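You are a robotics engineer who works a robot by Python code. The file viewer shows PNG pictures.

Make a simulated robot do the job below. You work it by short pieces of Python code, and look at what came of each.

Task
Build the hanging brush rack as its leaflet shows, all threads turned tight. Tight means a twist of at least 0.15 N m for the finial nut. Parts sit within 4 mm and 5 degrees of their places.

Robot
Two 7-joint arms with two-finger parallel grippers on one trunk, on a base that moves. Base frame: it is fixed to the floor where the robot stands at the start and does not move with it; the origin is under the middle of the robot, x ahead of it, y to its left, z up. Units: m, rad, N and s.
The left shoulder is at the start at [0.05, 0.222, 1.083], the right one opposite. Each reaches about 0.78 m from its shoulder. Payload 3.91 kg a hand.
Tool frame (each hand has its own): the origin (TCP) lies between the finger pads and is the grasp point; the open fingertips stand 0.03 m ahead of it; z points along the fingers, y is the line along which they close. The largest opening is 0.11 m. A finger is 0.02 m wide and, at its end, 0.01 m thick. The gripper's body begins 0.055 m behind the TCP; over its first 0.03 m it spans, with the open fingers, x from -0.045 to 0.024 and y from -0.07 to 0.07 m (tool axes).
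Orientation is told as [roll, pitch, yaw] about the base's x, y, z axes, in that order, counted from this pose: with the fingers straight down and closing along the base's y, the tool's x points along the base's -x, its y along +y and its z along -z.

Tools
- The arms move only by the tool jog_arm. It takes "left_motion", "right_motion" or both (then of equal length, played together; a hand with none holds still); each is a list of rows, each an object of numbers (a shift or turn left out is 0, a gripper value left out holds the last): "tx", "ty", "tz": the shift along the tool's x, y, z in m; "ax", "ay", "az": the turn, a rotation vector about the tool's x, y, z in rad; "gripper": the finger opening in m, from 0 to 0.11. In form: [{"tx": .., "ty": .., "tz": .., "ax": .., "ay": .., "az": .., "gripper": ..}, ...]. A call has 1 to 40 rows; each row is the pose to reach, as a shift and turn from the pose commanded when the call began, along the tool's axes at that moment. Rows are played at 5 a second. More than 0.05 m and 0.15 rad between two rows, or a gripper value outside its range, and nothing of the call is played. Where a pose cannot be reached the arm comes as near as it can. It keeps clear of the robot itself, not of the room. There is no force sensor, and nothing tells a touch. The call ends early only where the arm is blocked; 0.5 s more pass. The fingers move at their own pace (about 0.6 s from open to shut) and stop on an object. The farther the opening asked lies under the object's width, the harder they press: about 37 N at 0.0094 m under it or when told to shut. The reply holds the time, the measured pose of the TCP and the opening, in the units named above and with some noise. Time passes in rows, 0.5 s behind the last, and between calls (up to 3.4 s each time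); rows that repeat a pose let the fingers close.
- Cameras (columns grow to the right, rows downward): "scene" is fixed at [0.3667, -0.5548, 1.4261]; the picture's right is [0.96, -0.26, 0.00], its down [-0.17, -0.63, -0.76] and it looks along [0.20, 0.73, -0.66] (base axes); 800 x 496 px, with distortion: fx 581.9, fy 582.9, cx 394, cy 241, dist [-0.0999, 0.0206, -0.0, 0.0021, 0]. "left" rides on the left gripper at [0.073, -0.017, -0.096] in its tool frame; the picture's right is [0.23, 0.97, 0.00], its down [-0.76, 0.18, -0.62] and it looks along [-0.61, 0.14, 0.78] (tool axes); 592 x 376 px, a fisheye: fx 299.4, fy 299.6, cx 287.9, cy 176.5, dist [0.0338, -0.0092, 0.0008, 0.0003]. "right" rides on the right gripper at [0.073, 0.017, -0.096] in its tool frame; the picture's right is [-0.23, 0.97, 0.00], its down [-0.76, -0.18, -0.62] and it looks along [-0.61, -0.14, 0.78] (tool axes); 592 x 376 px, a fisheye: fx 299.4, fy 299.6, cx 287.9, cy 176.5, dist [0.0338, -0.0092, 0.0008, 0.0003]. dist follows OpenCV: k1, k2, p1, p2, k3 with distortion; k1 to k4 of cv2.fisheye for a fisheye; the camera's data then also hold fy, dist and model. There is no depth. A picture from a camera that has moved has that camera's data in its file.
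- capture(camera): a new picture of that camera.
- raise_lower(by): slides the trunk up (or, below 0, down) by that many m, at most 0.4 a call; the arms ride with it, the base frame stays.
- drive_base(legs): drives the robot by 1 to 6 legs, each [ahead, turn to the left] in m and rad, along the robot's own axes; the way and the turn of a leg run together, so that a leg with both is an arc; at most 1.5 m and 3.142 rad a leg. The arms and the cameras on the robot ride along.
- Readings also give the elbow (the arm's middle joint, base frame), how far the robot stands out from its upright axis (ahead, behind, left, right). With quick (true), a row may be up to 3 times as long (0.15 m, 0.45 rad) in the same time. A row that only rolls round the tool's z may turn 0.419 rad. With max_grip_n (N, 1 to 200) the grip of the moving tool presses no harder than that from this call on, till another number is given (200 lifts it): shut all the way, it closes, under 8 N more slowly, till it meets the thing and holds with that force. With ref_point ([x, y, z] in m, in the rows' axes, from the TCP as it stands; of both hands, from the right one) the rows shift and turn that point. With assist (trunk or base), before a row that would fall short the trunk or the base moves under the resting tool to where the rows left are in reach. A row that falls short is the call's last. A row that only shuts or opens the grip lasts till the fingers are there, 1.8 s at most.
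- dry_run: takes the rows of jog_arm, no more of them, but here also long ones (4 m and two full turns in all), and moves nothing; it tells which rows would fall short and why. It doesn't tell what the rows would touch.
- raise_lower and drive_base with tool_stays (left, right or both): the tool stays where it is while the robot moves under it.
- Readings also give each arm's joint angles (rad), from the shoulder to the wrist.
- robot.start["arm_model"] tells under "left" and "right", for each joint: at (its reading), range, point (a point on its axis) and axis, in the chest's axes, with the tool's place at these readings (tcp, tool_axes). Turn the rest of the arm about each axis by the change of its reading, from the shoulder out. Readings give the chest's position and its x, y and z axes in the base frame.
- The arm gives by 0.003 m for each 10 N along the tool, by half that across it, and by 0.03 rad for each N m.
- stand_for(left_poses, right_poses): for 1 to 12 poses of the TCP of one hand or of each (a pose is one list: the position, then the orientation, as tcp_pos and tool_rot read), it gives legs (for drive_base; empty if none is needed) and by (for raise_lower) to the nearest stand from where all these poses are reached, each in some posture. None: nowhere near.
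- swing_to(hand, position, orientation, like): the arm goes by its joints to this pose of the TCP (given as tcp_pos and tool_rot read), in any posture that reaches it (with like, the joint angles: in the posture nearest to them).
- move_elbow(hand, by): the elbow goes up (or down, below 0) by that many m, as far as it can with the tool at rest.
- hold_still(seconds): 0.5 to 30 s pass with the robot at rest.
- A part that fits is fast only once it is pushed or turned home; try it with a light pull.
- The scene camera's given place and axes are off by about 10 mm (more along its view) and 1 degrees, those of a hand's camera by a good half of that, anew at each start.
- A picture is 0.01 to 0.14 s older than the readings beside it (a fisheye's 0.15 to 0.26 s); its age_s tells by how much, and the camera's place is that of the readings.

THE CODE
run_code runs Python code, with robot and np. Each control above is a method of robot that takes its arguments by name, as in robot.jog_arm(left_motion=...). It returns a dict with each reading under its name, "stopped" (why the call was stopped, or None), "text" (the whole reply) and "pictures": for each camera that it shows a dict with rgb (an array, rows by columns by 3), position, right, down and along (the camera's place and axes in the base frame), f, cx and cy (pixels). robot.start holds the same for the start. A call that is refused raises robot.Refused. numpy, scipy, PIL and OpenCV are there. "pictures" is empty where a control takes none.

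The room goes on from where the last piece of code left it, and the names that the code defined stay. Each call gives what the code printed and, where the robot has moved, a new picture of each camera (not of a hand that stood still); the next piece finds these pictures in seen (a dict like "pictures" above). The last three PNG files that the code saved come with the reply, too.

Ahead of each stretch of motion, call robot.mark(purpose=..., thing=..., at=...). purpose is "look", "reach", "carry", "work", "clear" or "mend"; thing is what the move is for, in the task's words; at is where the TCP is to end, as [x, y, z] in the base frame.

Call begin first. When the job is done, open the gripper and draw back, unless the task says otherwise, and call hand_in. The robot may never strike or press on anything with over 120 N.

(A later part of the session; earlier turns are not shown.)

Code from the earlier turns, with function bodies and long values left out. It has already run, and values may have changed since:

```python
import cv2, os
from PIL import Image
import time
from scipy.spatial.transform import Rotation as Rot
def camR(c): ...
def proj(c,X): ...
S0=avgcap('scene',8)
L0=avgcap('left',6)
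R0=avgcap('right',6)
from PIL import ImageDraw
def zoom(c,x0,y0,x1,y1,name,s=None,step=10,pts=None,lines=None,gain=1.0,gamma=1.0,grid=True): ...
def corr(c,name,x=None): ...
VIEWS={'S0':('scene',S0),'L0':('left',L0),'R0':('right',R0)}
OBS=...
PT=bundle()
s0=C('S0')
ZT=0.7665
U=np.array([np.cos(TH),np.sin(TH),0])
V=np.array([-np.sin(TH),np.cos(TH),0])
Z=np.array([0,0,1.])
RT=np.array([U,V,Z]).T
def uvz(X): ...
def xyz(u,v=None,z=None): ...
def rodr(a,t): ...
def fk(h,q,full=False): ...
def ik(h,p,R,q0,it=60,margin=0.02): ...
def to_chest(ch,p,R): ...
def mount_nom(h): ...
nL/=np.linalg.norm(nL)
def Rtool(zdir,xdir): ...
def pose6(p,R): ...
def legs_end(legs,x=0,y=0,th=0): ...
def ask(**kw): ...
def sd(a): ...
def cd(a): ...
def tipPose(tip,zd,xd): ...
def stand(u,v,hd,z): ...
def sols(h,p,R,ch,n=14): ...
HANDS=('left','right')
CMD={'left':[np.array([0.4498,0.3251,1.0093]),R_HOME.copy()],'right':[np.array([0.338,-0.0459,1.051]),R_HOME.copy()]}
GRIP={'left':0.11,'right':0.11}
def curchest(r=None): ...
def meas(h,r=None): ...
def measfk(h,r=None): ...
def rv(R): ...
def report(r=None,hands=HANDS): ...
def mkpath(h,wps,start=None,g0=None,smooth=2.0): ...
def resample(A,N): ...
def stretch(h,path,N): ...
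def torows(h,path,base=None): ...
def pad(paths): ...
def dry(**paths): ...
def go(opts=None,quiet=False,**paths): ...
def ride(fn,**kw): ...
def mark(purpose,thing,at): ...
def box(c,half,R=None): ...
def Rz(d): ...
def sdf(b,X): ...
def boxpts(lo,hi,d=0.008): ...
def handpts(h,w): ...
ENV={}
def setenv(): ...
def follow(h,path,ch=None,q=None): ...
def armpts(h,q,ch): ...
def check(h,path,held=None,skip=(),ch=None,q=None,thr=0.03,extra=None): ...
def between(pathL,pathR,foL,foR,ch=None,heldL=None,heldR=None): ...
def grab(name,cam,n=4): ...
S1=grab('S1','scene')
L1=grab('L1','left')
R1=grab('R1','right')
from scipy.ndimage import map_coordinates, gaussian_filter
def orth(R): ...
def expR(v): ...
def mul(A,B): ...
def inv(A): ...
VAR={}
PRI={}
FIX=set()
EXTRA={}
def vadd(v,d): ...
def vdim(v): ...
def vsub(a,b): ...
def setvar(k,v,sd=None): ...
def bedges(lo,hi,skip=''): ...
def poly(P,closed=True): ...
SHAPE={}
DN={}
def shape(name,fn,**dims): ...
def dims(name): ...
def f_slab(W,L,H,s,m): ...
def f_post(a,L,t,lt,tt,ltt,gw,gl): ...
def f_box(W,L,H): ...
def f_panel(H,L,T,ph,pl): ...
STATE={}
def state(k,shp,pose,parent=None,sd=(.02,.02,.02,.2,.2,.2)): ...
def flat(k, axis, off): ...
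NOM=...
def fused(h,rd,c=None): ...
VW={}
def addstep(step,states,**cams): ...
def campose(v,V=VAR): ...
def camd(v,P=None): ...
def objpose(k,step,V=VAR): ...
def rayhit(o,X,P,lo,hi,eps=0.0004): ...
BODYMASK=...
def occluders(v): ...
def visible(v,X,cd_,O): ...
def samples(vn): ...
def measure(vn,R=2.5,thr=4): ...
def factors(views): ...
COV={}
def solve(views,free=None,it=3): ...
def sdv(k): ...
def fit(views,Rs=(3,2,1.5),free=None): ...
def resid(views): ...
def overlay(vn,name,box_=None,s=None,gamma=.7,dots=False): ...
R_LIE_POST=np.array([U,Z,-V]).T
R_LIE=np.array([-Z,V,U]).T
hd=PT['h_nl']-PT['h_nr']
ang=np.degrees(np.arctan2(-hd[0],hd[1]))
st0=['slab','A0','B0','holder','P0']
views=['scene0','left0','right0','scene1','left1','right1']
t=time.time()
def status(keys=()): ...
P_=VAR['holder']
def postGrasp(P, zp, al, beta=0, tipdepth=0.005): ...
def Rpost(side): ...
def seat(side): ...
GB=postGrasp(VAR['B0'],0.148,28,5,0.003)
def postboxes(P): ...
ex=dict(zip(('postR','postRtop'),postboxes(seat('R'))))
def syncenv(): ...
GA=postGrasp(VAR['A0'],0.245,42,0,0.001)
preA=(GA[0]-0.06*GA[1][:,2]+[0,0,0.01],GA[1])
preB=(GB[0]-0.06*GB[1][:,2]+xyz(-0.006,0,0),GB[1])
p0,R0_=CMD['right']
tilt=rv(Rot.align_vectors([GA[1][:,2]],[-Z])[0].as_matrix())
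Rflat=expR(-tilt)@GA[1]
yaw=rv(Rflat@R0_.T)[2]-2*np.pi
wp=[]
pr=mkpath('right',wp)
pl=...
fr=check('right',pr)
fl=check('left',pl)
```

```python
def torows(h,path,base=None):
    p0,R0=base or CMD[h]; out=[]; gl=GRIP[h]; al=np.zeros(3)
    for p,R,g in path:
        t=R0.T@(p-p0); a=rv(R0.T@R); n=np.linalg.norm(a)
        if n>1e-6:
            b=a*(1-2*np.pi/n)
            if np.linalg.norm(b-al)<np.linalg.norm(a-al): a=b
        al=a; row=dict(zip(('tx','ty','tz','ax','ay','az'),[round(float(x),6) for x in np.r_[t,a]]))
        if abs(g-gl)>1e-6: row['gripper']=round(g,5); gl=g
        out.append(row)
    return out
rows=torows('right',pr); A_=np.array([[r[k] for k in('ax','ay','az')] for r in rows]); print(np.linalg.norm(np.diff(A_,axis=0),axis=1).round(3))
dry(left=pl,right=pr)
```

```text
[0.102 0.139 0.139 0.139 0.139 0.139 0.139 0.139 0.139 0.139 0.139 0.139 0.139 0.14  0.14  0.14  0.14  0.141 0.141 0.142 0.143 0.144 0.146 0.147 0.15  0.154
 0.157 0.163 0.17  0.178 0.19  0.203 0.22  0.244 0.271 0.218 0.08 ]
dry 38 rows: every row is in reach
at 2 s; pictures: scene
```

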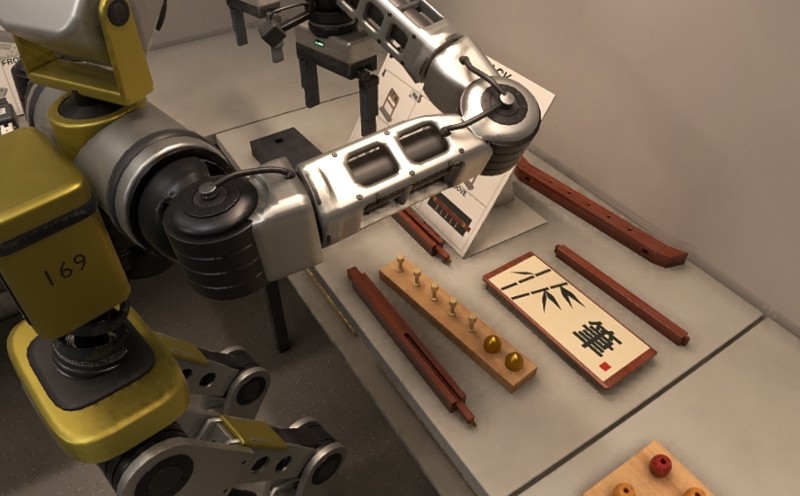

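```python
mark('reach','post',GB[0])
try:
    r=go(left=pl,right=pr)
except robot.Refused as e:
    print('refused',e)
```

```text
t 10.1 stopped None base [0.1524, 0.0471, 0.536] chest [0.1518, 0.0418, 1.0793]
left uvz [ 0.6104 -0.004   0.8551] meas-cmd mm [0.5 0.  0.1] mrad [-0.7  0.7  0.4] | fk-cmd [ 2.  -0.6 -0.7] [ 0.6 -0.   0.8] w 0.0424
   q [1.613, -0.312, -1.859, 1.04, 1.471, -1.737, 2.7] elbow [0.459 0.158 1.088]
right uvz [ 0.4522 -0.3745  0.8532] meas-cmd mm [ 1.4 -0.4 -1.5] mrad [-0.8  3.  -0.4] | fk-cmd [ 1.6 -0.3 -2.4] [ 0.6  0.7 -0. ] w 0.0505
   q [1.262, 2.044, -1.698, 1.99, -0.796, 1.141, 1.403] elbow [ 0.184 -0.513  1.116]
at 10 s; pictures: scene, right, left
```

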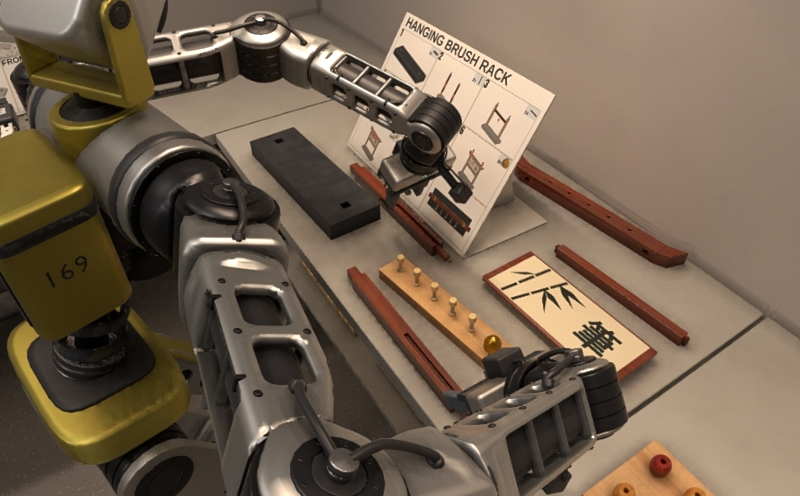

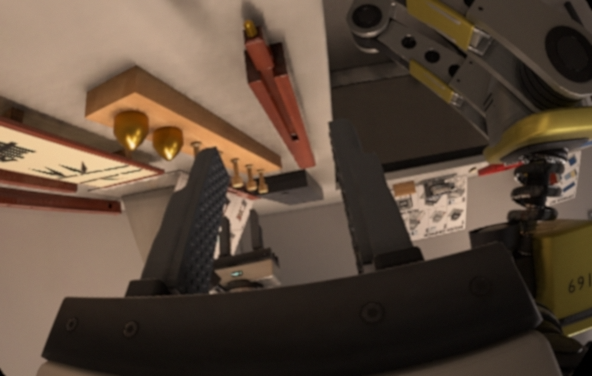

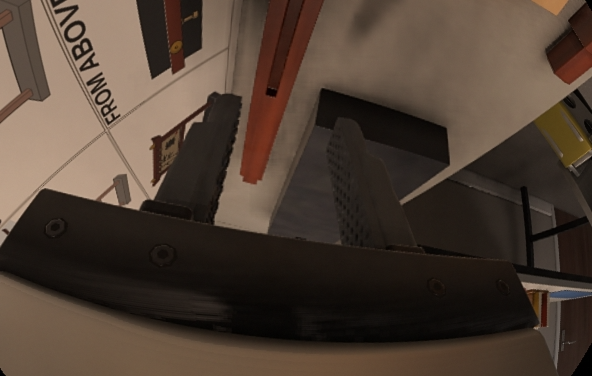

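```python
def snap(step,states,cams=('scene','left','right'),n=4):
    cs={c:grab(c[0].upper()+str(step),c,n) for c in cams}; addstep(step,states,**cs); return [f'{c}{step}' for c in cams]
v2=snap(2,st0)
VW['scene2']['masks'].append([(0,0),(200,0),(280,200),(340,380),(340,496),(0,496)])
overlay('left2','a.png',s=2,gamma=.6); overlay('right2','b.png',s=2)
```

```text
at 10 s; pictures: a.png, b.png
```

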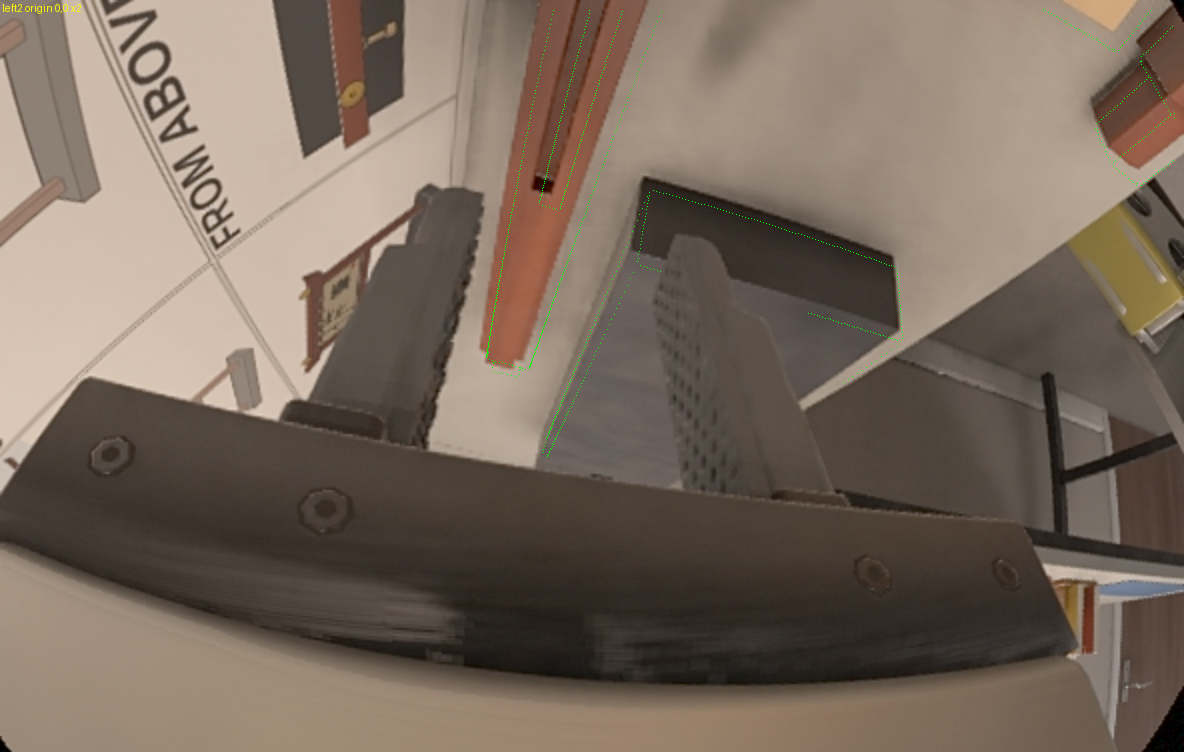

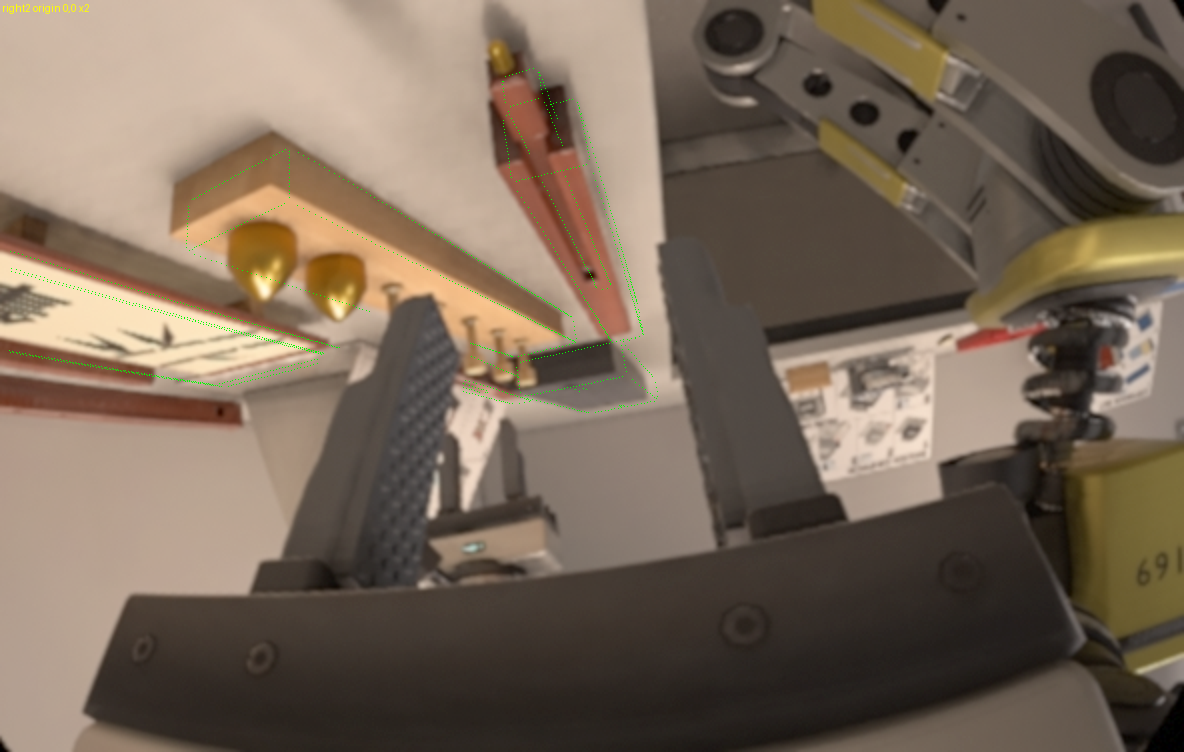

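```python
def boot(allviews,lst,free=None):
    for i,(vn,k,loc,uv) in enumerate(lst):
        v=VW[vn]; ck=['m_scene'] if v['cam']=='scene' else[f"t_{v['cam']}_{v['step']}",'m_'+v['cam']]; par=STATE[k][1]
        keys=list(dict.fromkeys(ck+[k]+([f"t_{par}_{v['step']}"] if par else [])))
        def f(*a,keys=keys,v=v,k=k,loc=np.array(loc,float),uv=np.array(uv,float)):
            V=dict(zip(keys,a)); P=objpose(k,v['step'],V); return (proj(camd(v,campose(v,V)),P[0]+P[1]@loc)[0]-uv)/0.5
        EXTRA[f'boot{i}']=(keys,f)
    solve(allviews,free,it=4)
    print([np.round(EXTRA[f'boot{i}'][1](*[VAR[k] for k in EXTRA[f'boot{i}'][0]])*.5,1).tolist() for i in range(len(lst))])
    for i in range(len(lst)): del EXTRA[f'boot{i}']
d=dims('slab'); W_,L_,H_=d['W']/2,d['L']/2,d['H']; hh=dims('holder'); dp=dims('post')
VW['left2']['pts']['x2']=np.array((106,130.5))
boot(views+v2,[('left2','slab',(W_,-L_,-H_),(321,88)),('left2','slab',(-W_,-L_,-H_),(446,127)),('left2','slab',(-W_,-L_,0),(450,163.5)),('left2','slab',(W_,-L_,0),(315.5,124.5)),
 ('left2','B0',(0,dp['a']/2,dp['L']-dp['gl']),(270.5,95)),
 ('right2','holder',(-hh['W']/2,-hh['L']/2,-hh['H']),(135.5,64.5)),('right2','holder',(-hh['W']/2,-hh['L']/2,0),(134.5,91.5)),('right2','holder',(hh['W']/2,-hh['L']/2,0),(85,116)),
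 ('right2','slab',(-W_,-L_,-H_),(305,169.5)),('right2','A0',(0,dp['a']/2,dp['L']-dp['gl']),(294,140))])
views+=v2
fit(views,(3,2,1.5)); resid(v2); status(st0)
for k in VAR:
    if k.startswith('t_'): print(k,(vsub(VAR[k],PRI[k][0])*1e3).round(1))
overlay('left2','a.png',(180,0,592,260),s=3,gamma=.6); overlay('right2','b.png',(0,0,350,230),s=4)
```

```text
[[0.4, -0.7], [0.3, 0.2], [-0.4, 0.6], [-0.8, 0.1], [-0.1, 0.2], [-0.1, 0.2], [-0.3, -0.4], [-0.6, 1.3], [1.1, -0.8], [1.2, -0.7]]
('scene2', 'slab') 293 med 0.11; ('scene2', 'A0') 350 med 0.08; ('scene2', 'B0') 235 med 0.14; ('scene2', 'holder') 278 med 0.06; ('scene2', 'P0') 128 med 0.08; ('left2', 'slab') 333 med 0.13; ('left2', 'A0') 117 med 0.15; ('left2', 'B0') 477 med 0.23; ('left2', 'holder') 21 med 0.09; ('right2', 'slab') 117 med 0.30; ('right2', 'A0') 264 med 0.31; ('right2', 'B0') 32 med 0.37; ('right2', 'holder') 370 med 0.25; ('right2', 'P0') 109 med 0.71; 
left mount [-9.4  2.5  1.9 -0.9 -1.1 -1.4] [0.55 0.64 1.73 0.83 1.01 1.2 ]
right mount [ -1.9   2.3   5.7 -16.3   3.5  -2.2] [0.69 0.73 1.79 0.76 0.83 1.21]
scene [-2.7  2.9  1.5  1.9  7.1 16.7] [1.18 1.29 2.23 0.81 1.05 1.12] zt [0.7631] [1.59]
slab {'W': 103.34, 'L': 339.54, 'H': 33.19, 's': 269.84, 'm': 16.43} [0.16 0.45 0.12 0.37 0.11]
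post {'a': 23.52, 'L': 269.14, 't': 15.67, 'lt': 24.95, 'tt': 9.64, 'ltt': 28.03, 'gw': 7.19, 'gl': 129.4} [0.05 0.37 0.08 0.1  0.1  0.13 0.07 0.23]
holder {'W': 49.62, 'L': 289.33, 'H': 19.15} [0.13 0.41 0.11]
panel {'H': 103.33, 'L': 258.19, 'T': 6.33, 'ph': 100.02, 'pl': 236.32} [0.43 0.48 0.31 3.   0.42]
slab [0.5449 0.2223 0.7963] yaw -0.13 [0.61 0.48 1.6  0.35 0.39 1.09]
A0 [ 0.473  -0.0689  0.7748] [-0.0608 -0.9982  0.0002] [0.63 0.56 1.59 0.36 0.39 1.1 ]
B0 [0.6353 0.1865 0.7747] [-0.0494 -0.9988 -0.0001] [0.63 0.46 1.6  0.35 0.39 1.11]
holder [ 0.5448 -0.215   0.7822] yaw 4.23 [0.72 0.63 1.6  0.36 0.39 1.2 ]
P0 [ 0.6861 -0.3098  0.782 ] yaw -1.02 [0.86 0.7  1.62 1.68 3.85 1.85]
t_left_0 [ 0.1  0.4 -0.1 -0.1 -0.  -0.9]
t_right_0 [ 0.1  0.1 -0.4  0.   0.3 -0.8]
t_left_1 [-0.2 -0.2  0.4 -0.8 -0.1 -0.4]
t_right_1 [-0.  -0.4 -0.3 -0.8 -0.1 -3.7]
t_left_2 [ 0.1  0.5 -0.1  0.1  0.2  1.7]
t_right_2 [-0.2 -0.4  0.5  1.2 -2.1  4. ]
at 10 s; pictures: a.png, b.png
```

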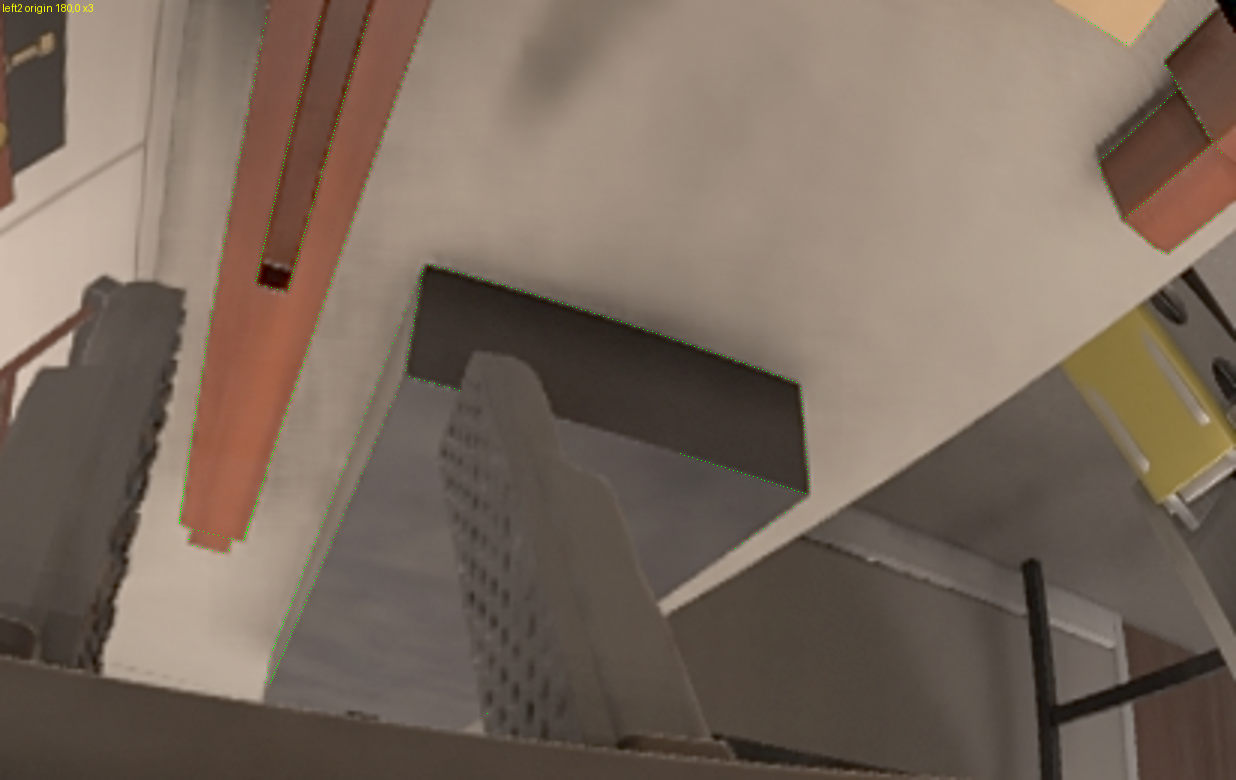

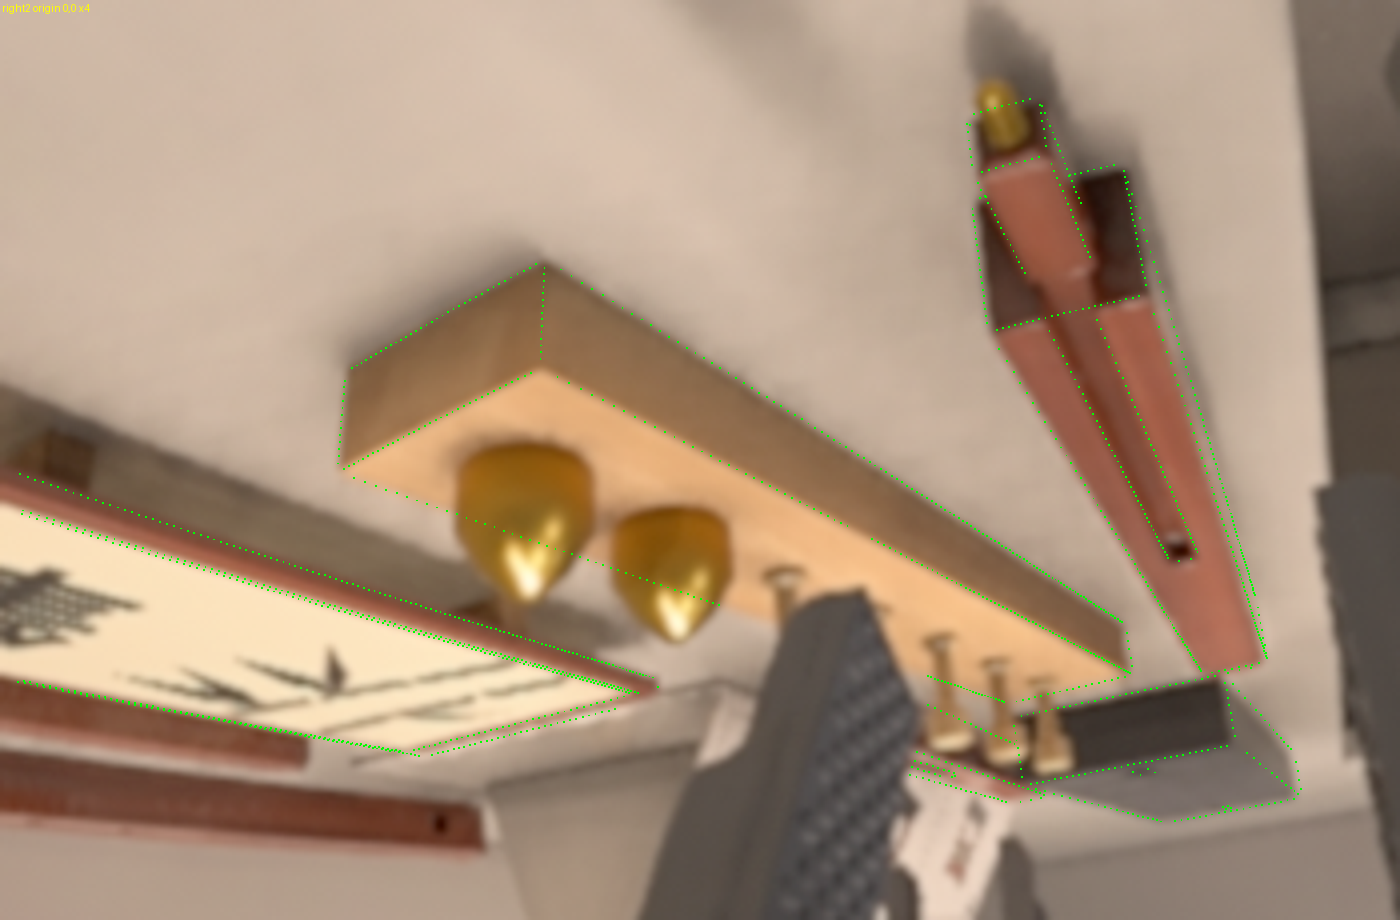

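```python
def toolcam(h):
    d=mount_nom(h); P=VAR['m_'+h]; d['position']=P[0]; d['right'],d['down'],d['along']=P[1].T; return d
def tips(w): return [(x,y,0.03) for y in(-w/2,w/2) for x in(0.01,-0.01)]
def montage(ims,name,cols=2):
    W=max(i.width for i in ims); H=max(i.height for i in ims); M=Image.new('RGB',(W*cols,H*int(np.ceil(len(ims)/cols))))
    for i,im in enumerate(ims): M.paste(im,((i%cols)*W,(i//cols)*H))
    M.save(name)
import io,contextlib
def qzoom(*a,**k):
    with contextlib.redirect_stdout(io.StringIO()): return zoom(*a,**k)
for h,cs in(('left',('L0','L2')),('right',('R0','R2'))):
    ims=[]
    for n in cs:
        c=VIEWS[n][1]; P_=proj(toolcam(h),tips(c['rd'][h+'_width'])); print(n,P_.round(1).tolist())
        for j in(0,2):
            m=P_[j:j+2].mean(0); ims.append(qzoom(c,m[0]-38,m[1]-32,m[0]+38,m[1]+32,'/tmp/z.png',s=8,pts=P_,gamma=.5))
    montage(ims,h+'.png')
```

```text
L0 [[173.4, 79.0], [171.9, 117.6], [402.4, 128.0], [386.5, 160.2]]
L2 [[246.8, 91.6], [240.2, 129.8], [338.4, 111.4], [325.6, 146.8]]
R0 [[164.3, 149.3], [180.7, 179.8], [390.3, 100.3], [392.1, 137.5]]
R2 [[218.7, 135.6], [232.5, 168.9], [325.8, 112.2], [332.3, 148.9]]
at 10 s; pictures: left.png, z.png, right.png
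```

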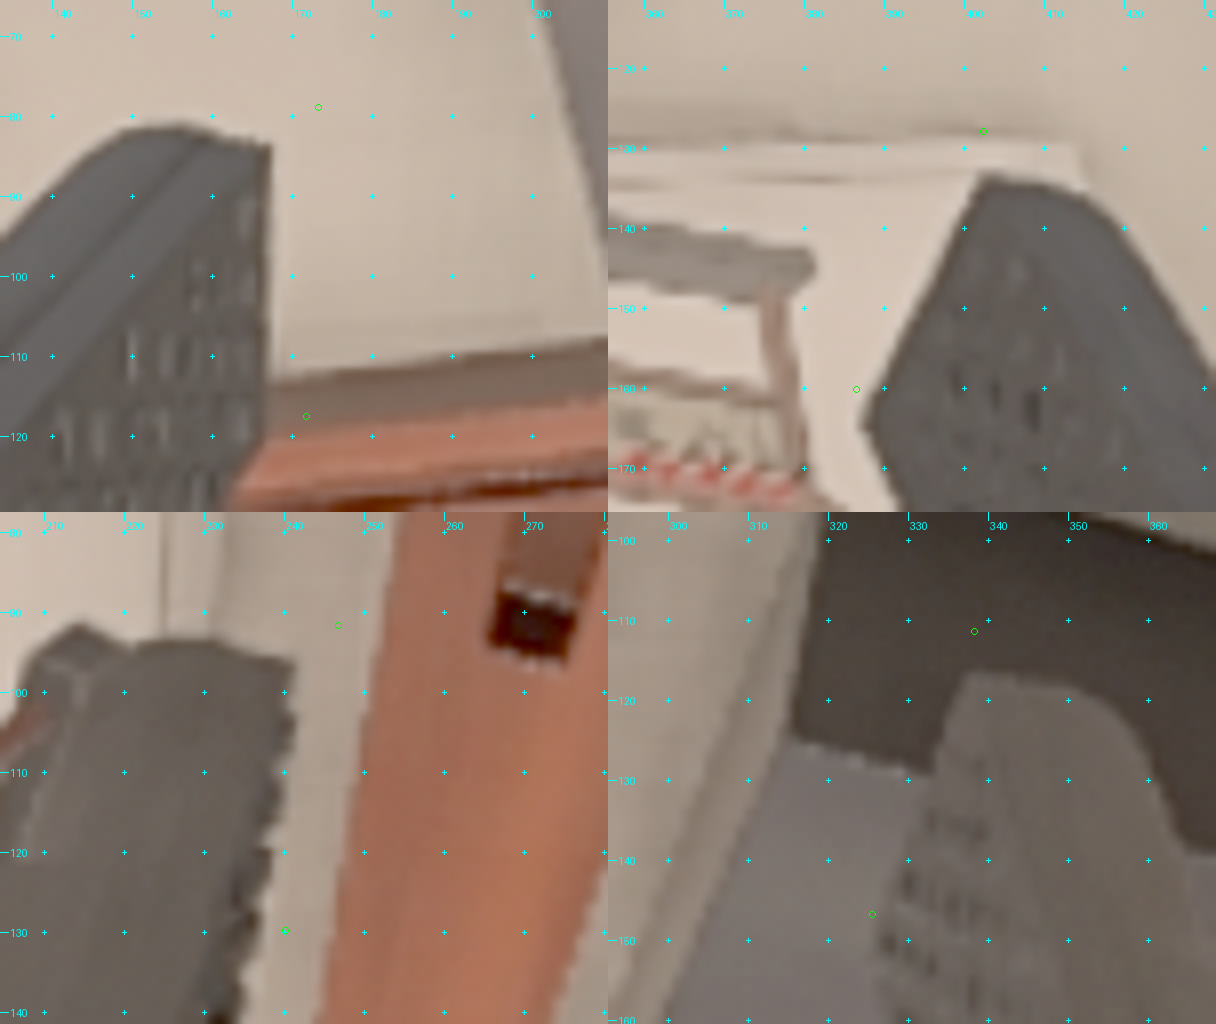

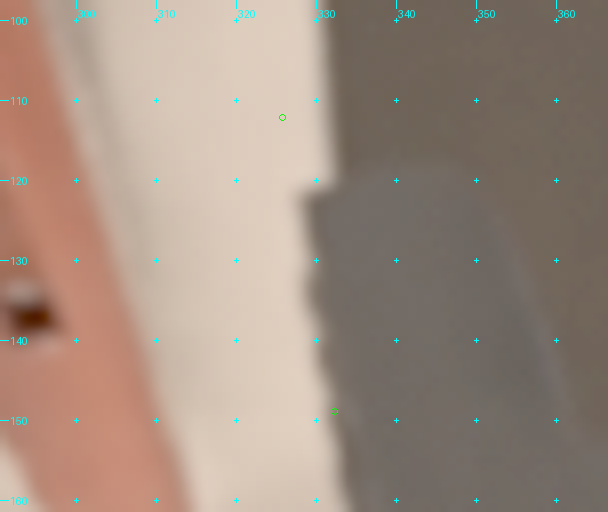

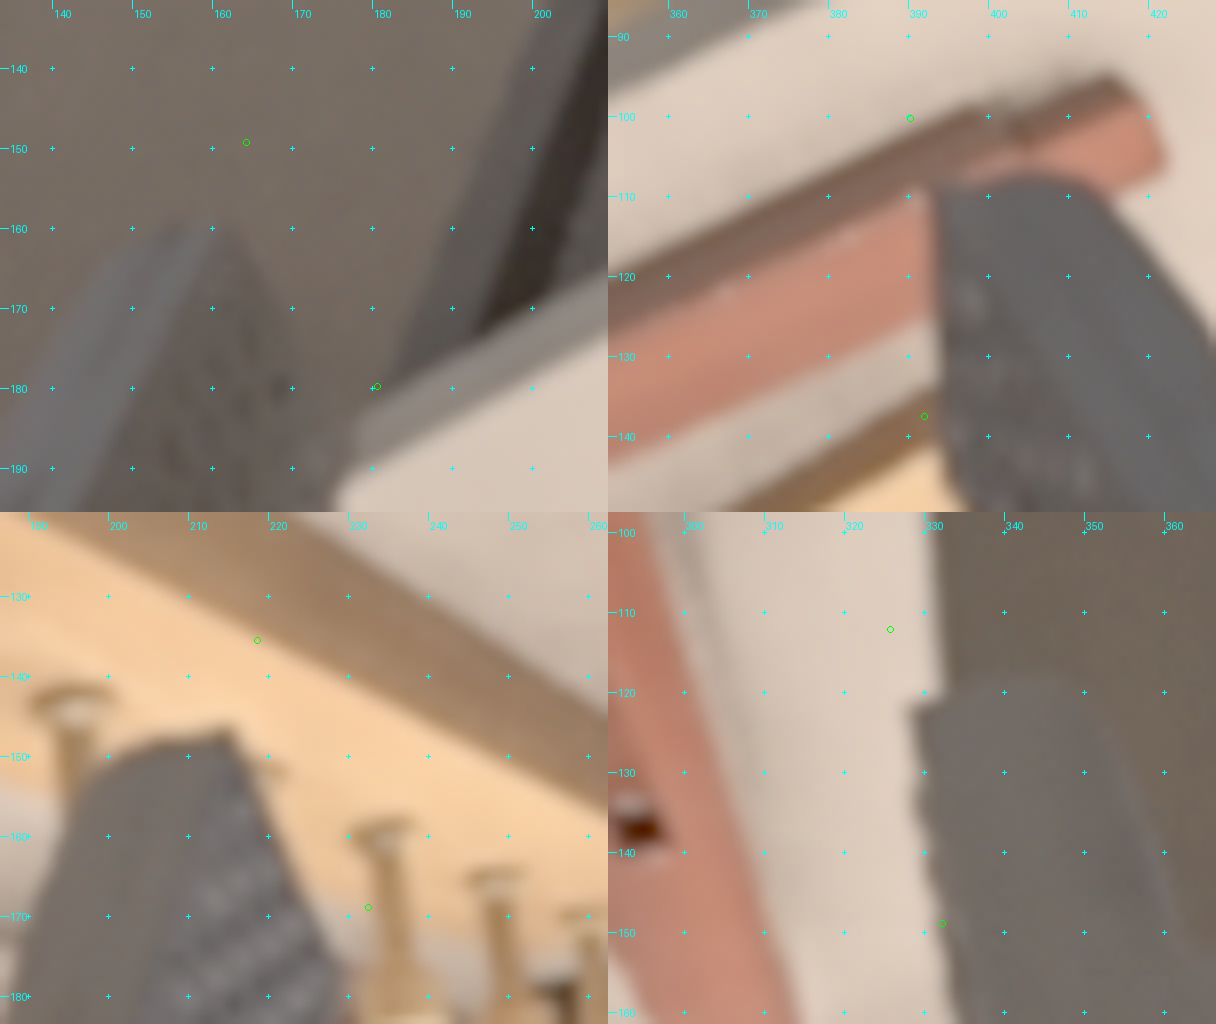

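```python
setvar('fing',np.array([0.03,0.01,0.001]),[0.0008,0.0005,0.002])
FT={'left':[(.1102,-1,1,(167.5,83.5)),(.1102,-1,-1,(166.8,120)),(.1102,1,1,(402.3,133.2)),(.1102,1,-1,(387.1,164.5)),(.0424,-1,1,(241.2,96.2)),(.0424,1,1,(337.0,116.4))],
'right':[(.1102,-1,1,(161.5,159.5)),(.1102,-1,-1,(177,189)),(.1102,1,1,(392.6,108.7)),(.1102,1,-1,(394.3,145.5)),(.0505,-1,1,(215.4,146.2)),(.0505,-1,-1,(229.6,178.5)),(.0505,1,1,(328.3,121.4))]}
for h in HANDS:
    def f(P,fg,h=h):
        d=mount_nom(h); d['position']=P[0]; d['right'],d['down'],d['along']=P[1].T
        return ((proj(d,[(sx*fg[1],sy*(w/2+fg[2]),fg[0]) for w,sy,sx,_ in FT[h]])-np.array([t[3] for t in FT[h]]))/0.6).ravel()
    EXTRA['ft_'+h]=(['m_'+h,'fing'],f)
TSD=[.001]*3+[.0025]*3
for k in VAR:
    if k.startswith('t_'): PRI[k]=(PRI[k][0],np.array(TSD))
def addstep(step,states,**cams):
    rd=next(iter(cams.values()))['rd']
    for h in HANDS: setvar(f't_{h}_{step}',fused(h,rd,cams.get(h)),TSD)
    for cam,c in cams.items():
        img=c['rgb'].astype(np.float32); VW[f'{cam}{step}']=dict(cam=cam,step=step,c=c,states=list(states),img=gaussian_filter(img,(.6,.6,0)),masks=[],meas={},only=None,pts={})
VW['right2']['only']=['A0','holder','slab']
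fit(views,(2,1.5)); resid(views); status(st0); print(VAR['fing'],sdv('fing'))
for h in HANDS: print((EXTRA['ft_'+h][1](VAR['m_'+h],VAR['fing'])*.6).round(1))
for k in VAR:
    if k.startswith('t_'): d=vsub(VAR[k],PRI[k][0])*1e3; print(k,uvz(d[:3]).round(1),uvz(d[3:]).round(1),sdv(k))
```

```text
('scene0', 'slab') 130 med 0.10; ('scene0', 'A0') 454 med 0.09; ('scene0', 'B0') 310 med 0.15; ('scene0', 'holder') 390 med 0.06; ('scene0', 'P0') 229 med 0.06; ('left0', 'slab') 383 med 0.15; ('left0', 'A0') 116 med 0.19; ('left0', 'B0') 432 med 0.18; ('left0', 'holder') 120 med 0.08; ('right0', 'slab') 280 med 0.19; ('right0', 'A0') 464 med 0.27; ('right0', 'B0') 119 med 0.22; ('right0', 'holder') 307 med 0.28; ('right0', 'P0') 56 med 0.18; ('scene1', 'slab') 34 med 0.08; ('scene1', 'A0') 498 med 0.09; ('scene1', 'B0') 106 med 0.17; ('scene1', 'holder') 395 med 0.07; ('scene1', 'P0') 229 med 0.06; ('left1', 'slab') 267 med 0.11; ('left1', 'B0') 270 med 0.09; ('right1', 'slab') 467 med 0.15; ('right1', 'A0') 247 med 0.44; ('right1', 'B0') 450 med 0.23; ('right1', 'holder') 197 med 0.15; ('right1', 'P0') 71 med 0.26; ('scene2', 'slab') 292 med 0.10; ('scene2', 'A0') 342 med 0.08; ('scene2', 'B0') 246 med 0.13; ('scene2', 'holder') 276 med 0.06; ('scene2', 'P0') 123 med 0.07; ('left2', 'slab') 349 med 0.13; ('left2', 'A0') 117 med 0.18; ('left2', 'B0') 476 med 0.24; ('left2', 'holder') 21 med 0.06; ('right2', 'slab') 118 med 0.22; ('right2', 'A0') 263 med 0.26; ('right2', 'holder') 376 med 0.12; 
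left mount [-8.1  3.7  3.9  0.3 -1.2 -0.8] [0.37 0.29 0.83 1.57 1.78 1.63]
right mount [  0.9   3.4   9.2 -16.2   1.8  -1.1] [0.4  0.3  0.84 1.5  1.65 1.62]
scene [-6.8  2.1 -2.   2.6  4.2 15.5] [1.26 1.28 1.6  0.86 1.16 1.36] zt [0.7602] [0.8]
slab {'W': 103.46, 'L': 339.64, 'H': 33.17, 's': 269.89, 'm': 16.43} [0.19 0.56 0.12 0.46 0.11]
post {'a': 23.49, 'L': 269.31, 't': 15.7, 'lt': 24.97, 'tt': 9.75, 'ltt': 27.97, 'gw': 7.2, 'gl': 129.5} [0.06 0.43 0.08 0.11 0.1  0.14 0.07 0.25]
holder {'W': 49.7, 'L': 289.4, 'H': 19.12} [0.14 0.48 0.11]
panel {'H': 103.53, 'L': 258.08, 'T': 5.83, 'ph': 100.01, 'pl': 236.22} [0.53 0.52 0.39 3.   0.44]
slab [0.5439 0.2229 0.7934] yaw -0.20 [0.56 0.58 0.79 0.35 0.39 1.35]
A0 [ 0.4716 -0.0684  0.7718] [-0.0617 -0.9981 -0.    ] [0.48 0.51 0.79 0.36 0.39 1.36]
B0 [0.6343 0.187  0.7719] [-0.0503 -0.9987  0.0001] [0.58 0.58 0.8  0.35 0.39 1.38]
holder [ 0.5432 -0.2147  0.7793] yaw 4.18 [0.56 0.6  0.8  0.37 0.39 1.45]
P0 [ 0.6839 -0.31    0.7802] yaw -1.09 [0.76 0.75 0.86 1.73 4.13 1.89]
[0.0296 0.0097 0.0009] [0.73 0.1  0.2 ]
[-0.2 -0.1 -0.4  0.9  0.2 -0.2 -0.3 -0.3 -0.  -0.2  0.8  0.1]
[-0.3 -0.3  0.6 -0.6  0.4  0.8  0.   0.1  0.1 -0.2 -0.2 -0.7 -0.7  0.4]
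t_left_0 [-0.2 -0.2 -0.9] [-0.2 -0.5 -2. ] [0.55 0.54 0.49 1.64 1.81 1.36]
t_right_0 [-0.1  0.   0.1] [-1.2 -0.1 -2.5] [0.62 0.68 0.59 1.57 1.71 1.41]
t_left_1 [ 0.3 -0.1 -0.5] [-0.6  0.4 -1.1] [0.71 0.74 0.68 1.86 2.06 1.43]
t_right_1 [0.6 0.  0.4] [-2.2 -0.3 -4.7] [0.55 0.51 0.5  1.57 1.72 1.36]
t_left_2 [ 0.1  0.8 -0.4] [-0.3  1.   2.1] [0.58 0.56 0.5  1.76 1.7  1.49]
t_right_2 [-0.7 -0.6  1.5] [-0.  -5.5  9.5] [0.67 0.75 0.56 1.67 1.69 1.52]
at 10 s; pictures: none, as the robot has not moved
```

```python
ZT=float(VAR['zt'][0]); syncenv()
for n in('holder','pegs','panel','rail','beam'): ENV[n]['c']=ENV[n]['c']+xyz(0.003,0.002,-0.0063)
BIAS={}
def setbias(h,step):
    T=VAR[f't_{h}_{step}']; c=VIEWS[[k for k in VIEWS if k[1:]==str(step)][0]][1]['cmd'][h]
    BIAS[h]=(T[0]-c[0],c[1].T@T[1]); print(h,'true-cmd mm',(uvz(BIAS[h][0])*1e3).round(1),'tool-axes mrad',(rv(BIAS[h][1])*1e3).round(1))
def tocmd(h,P): return P[0]-BIAS[h][0],P[1]@BIAS[h][1].T
setbias('left',2); setbias('right',2)
GB=postGrasp(VAR['B0'],0.148,28,5,0.002); g=tocmd('left',GB)
pl=mkpath('left',[dict(p=g[0]-0.022*g[1][:,2],R=g[1],g=0.039,v=0.02),dict(p=g[0],g=0.038,v=0.01)])
check('left',pl)
mark('reach','post',GB[0])
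r=go(left=pl+[(g[0],g[1],0.0)])
```

```text
left true-cmd mm [ 1.1 -0.  -0.6] tool-axes mrad [-3.5 -0.1 -1.6]
right true-cmd mm [ 1.1 -0.4 -0.4] tool-axes mrad [-3.8 -0.1 -9.3]
left 7 rows; near: {'finger-postB': (5.0, 6), 'finger-slab': (4.0, 6), 'finger-leaflet': (7.2, 6), 'body-leaflet': (9.0, 6), 'finger-table': (3.1, 6)}
   ik err max 0.0000 q end [ 1.5  -0.25 -1.92  1.03  1.37 -1.65  2.68] elbow [0.461 0.173 1.051]
t 12.0 stopped None base [0.1523, 0.0471, 0.536] chest [0.1486, 0.0416, 1.0765]
left uvz [0.6232 0.0215 0.8139] meas-cmd mm [ 0.3 -3.7 17. ] mrad [ 4.3 -5.8 -1. ] | fk-cmd [ 0.8 -3.6 17.5] [ 4.4 -5.1  1.3] w 0.0
   q [1.555, -0.274, -1.937, 1.019, 1.438, -1.648, 2.669] elbow [0.457 0.165 1.064]
at 12 s; pictures: scene, left
```

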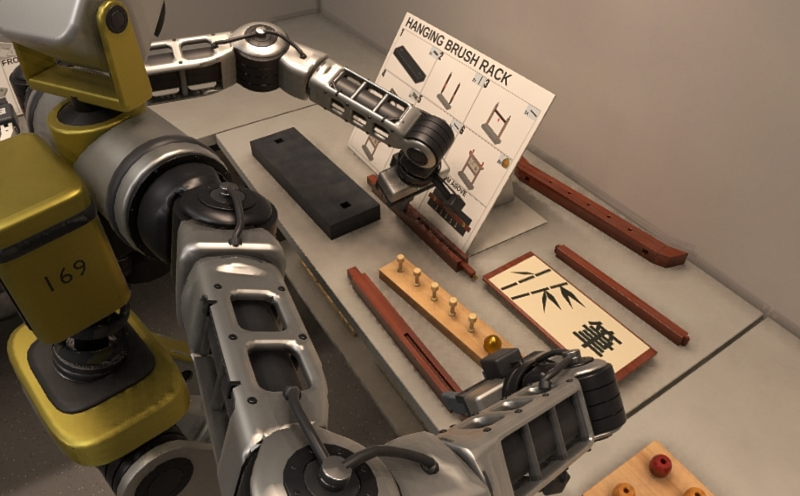

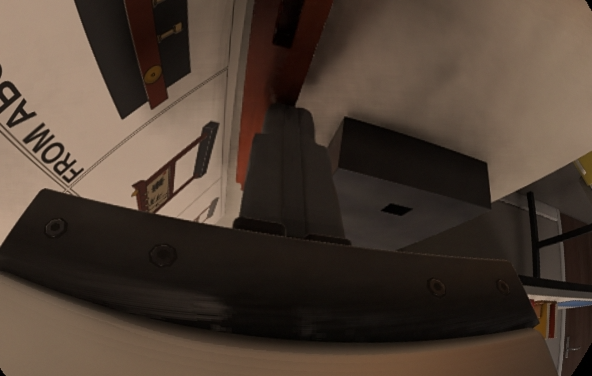

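```python
print(r['text'])
v3=snap(3,st0,('scene','left','right'))
overlay('left3','a.png',(130,0,520,260),s=4,gamma=.5); overlay('scene3','b.png',(330,130,500,300),s=6,gamma=.6); zoom(VIEWS['R3'][1],190,160,320,300,'c.png',gamma=.7)
print(torows('left',pl,base=VIEWS['L2'][1]['cmd']['left']))
```

```text
clock: 12.0
left_tcp_pos: [0.5764, 0.2379, 0.8139]
left_tool_rot: [-0.108, -0.491, 1.924]
left_width: 0.0
left_joint angles: [1.555, -0.274, -1.937, 1.019, 1.438, -1.648, 2.669]
left_elbow: [0.3708, 0.3143, 1.0643]
right_tcp_pos: [0.5524, -0.1928, 0.8532]
right_tool_rot: [-0.004, -0.733, 1.87]
right_width: 0.0505
right_joint angles: [1.262, 2.047, -1.689, 1.993, -0.796, 1.148, 1.408]
right_elbow: [0.3497, -0.419, 1.1121]
left joints allow a turn about the tool's z of: [5.585, -0.349]
trunk travel left (down, up): [-0.325, 0.157]
robot x, y, heading: [0.1523, 0.0471, 0.536]
stands out: [0.513, 0.293, 0.293, 0.587]
chest position: [0.1486, 0.0416, 1.0765]
chest axes: [[0.8607, 0.5091, 0.0039], [-0.5091, 0.8607, -0.0001], [-0.0034, -0.0019, 1.0]]
c.png origin 190 160 scale 8 : u=x0+X/s-.5
[{'tx': 0.000119, 'ty': -0.000621, 'tz': 0.004276, 'ax': 0.000354, 'ay': 1.8e-05, 'az': 0.000179, 'gripper': 0.04171}, {'tx': 0.000465, 'ty': -0.002419, 'tz': 0.016653, 'ax': 0.00138, 'ay': 7e-05, 'az': 0.000695, 'gripper': 0.04087}, {'tx': 0.000926, 'ty': -0.004816, 'tz': 0.033852, 'ax': 0.002747, 'ay': 0.00014, 'az': 0.001384, 'gripper': 0.03971}, {'tx': 0.001185, 'ty': -0.006174, 'tz': 0.047584, 'ax': 0.003512, 'ay': 0.000179, 'az': 0.00177, 'gripper': 0.03888}, {'tx': 0.001233, 'ty': -0.006445, 'tz': 0.057528, 'ax': 0.00365, 'ay': 0.000186, 'az': 0.001839, 'gripper': 0.03839}, {'tx': 0.001234, 'ty': -0.006468, 'tz': 0.063852, 'ax': 0.00365, 'ay': 0.000186, 'az': 0.001839, 'gripper': 0.0381},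 {'tx': 0.001234, 'ty': -0.006476, 'tz': 0.066037, 'ax': 0.00365, 'ay': 0.000186, 'az': 0.001839, 'gripper': 0.038}]
at 12 s; pictures: a.png, b.png, c.png
```

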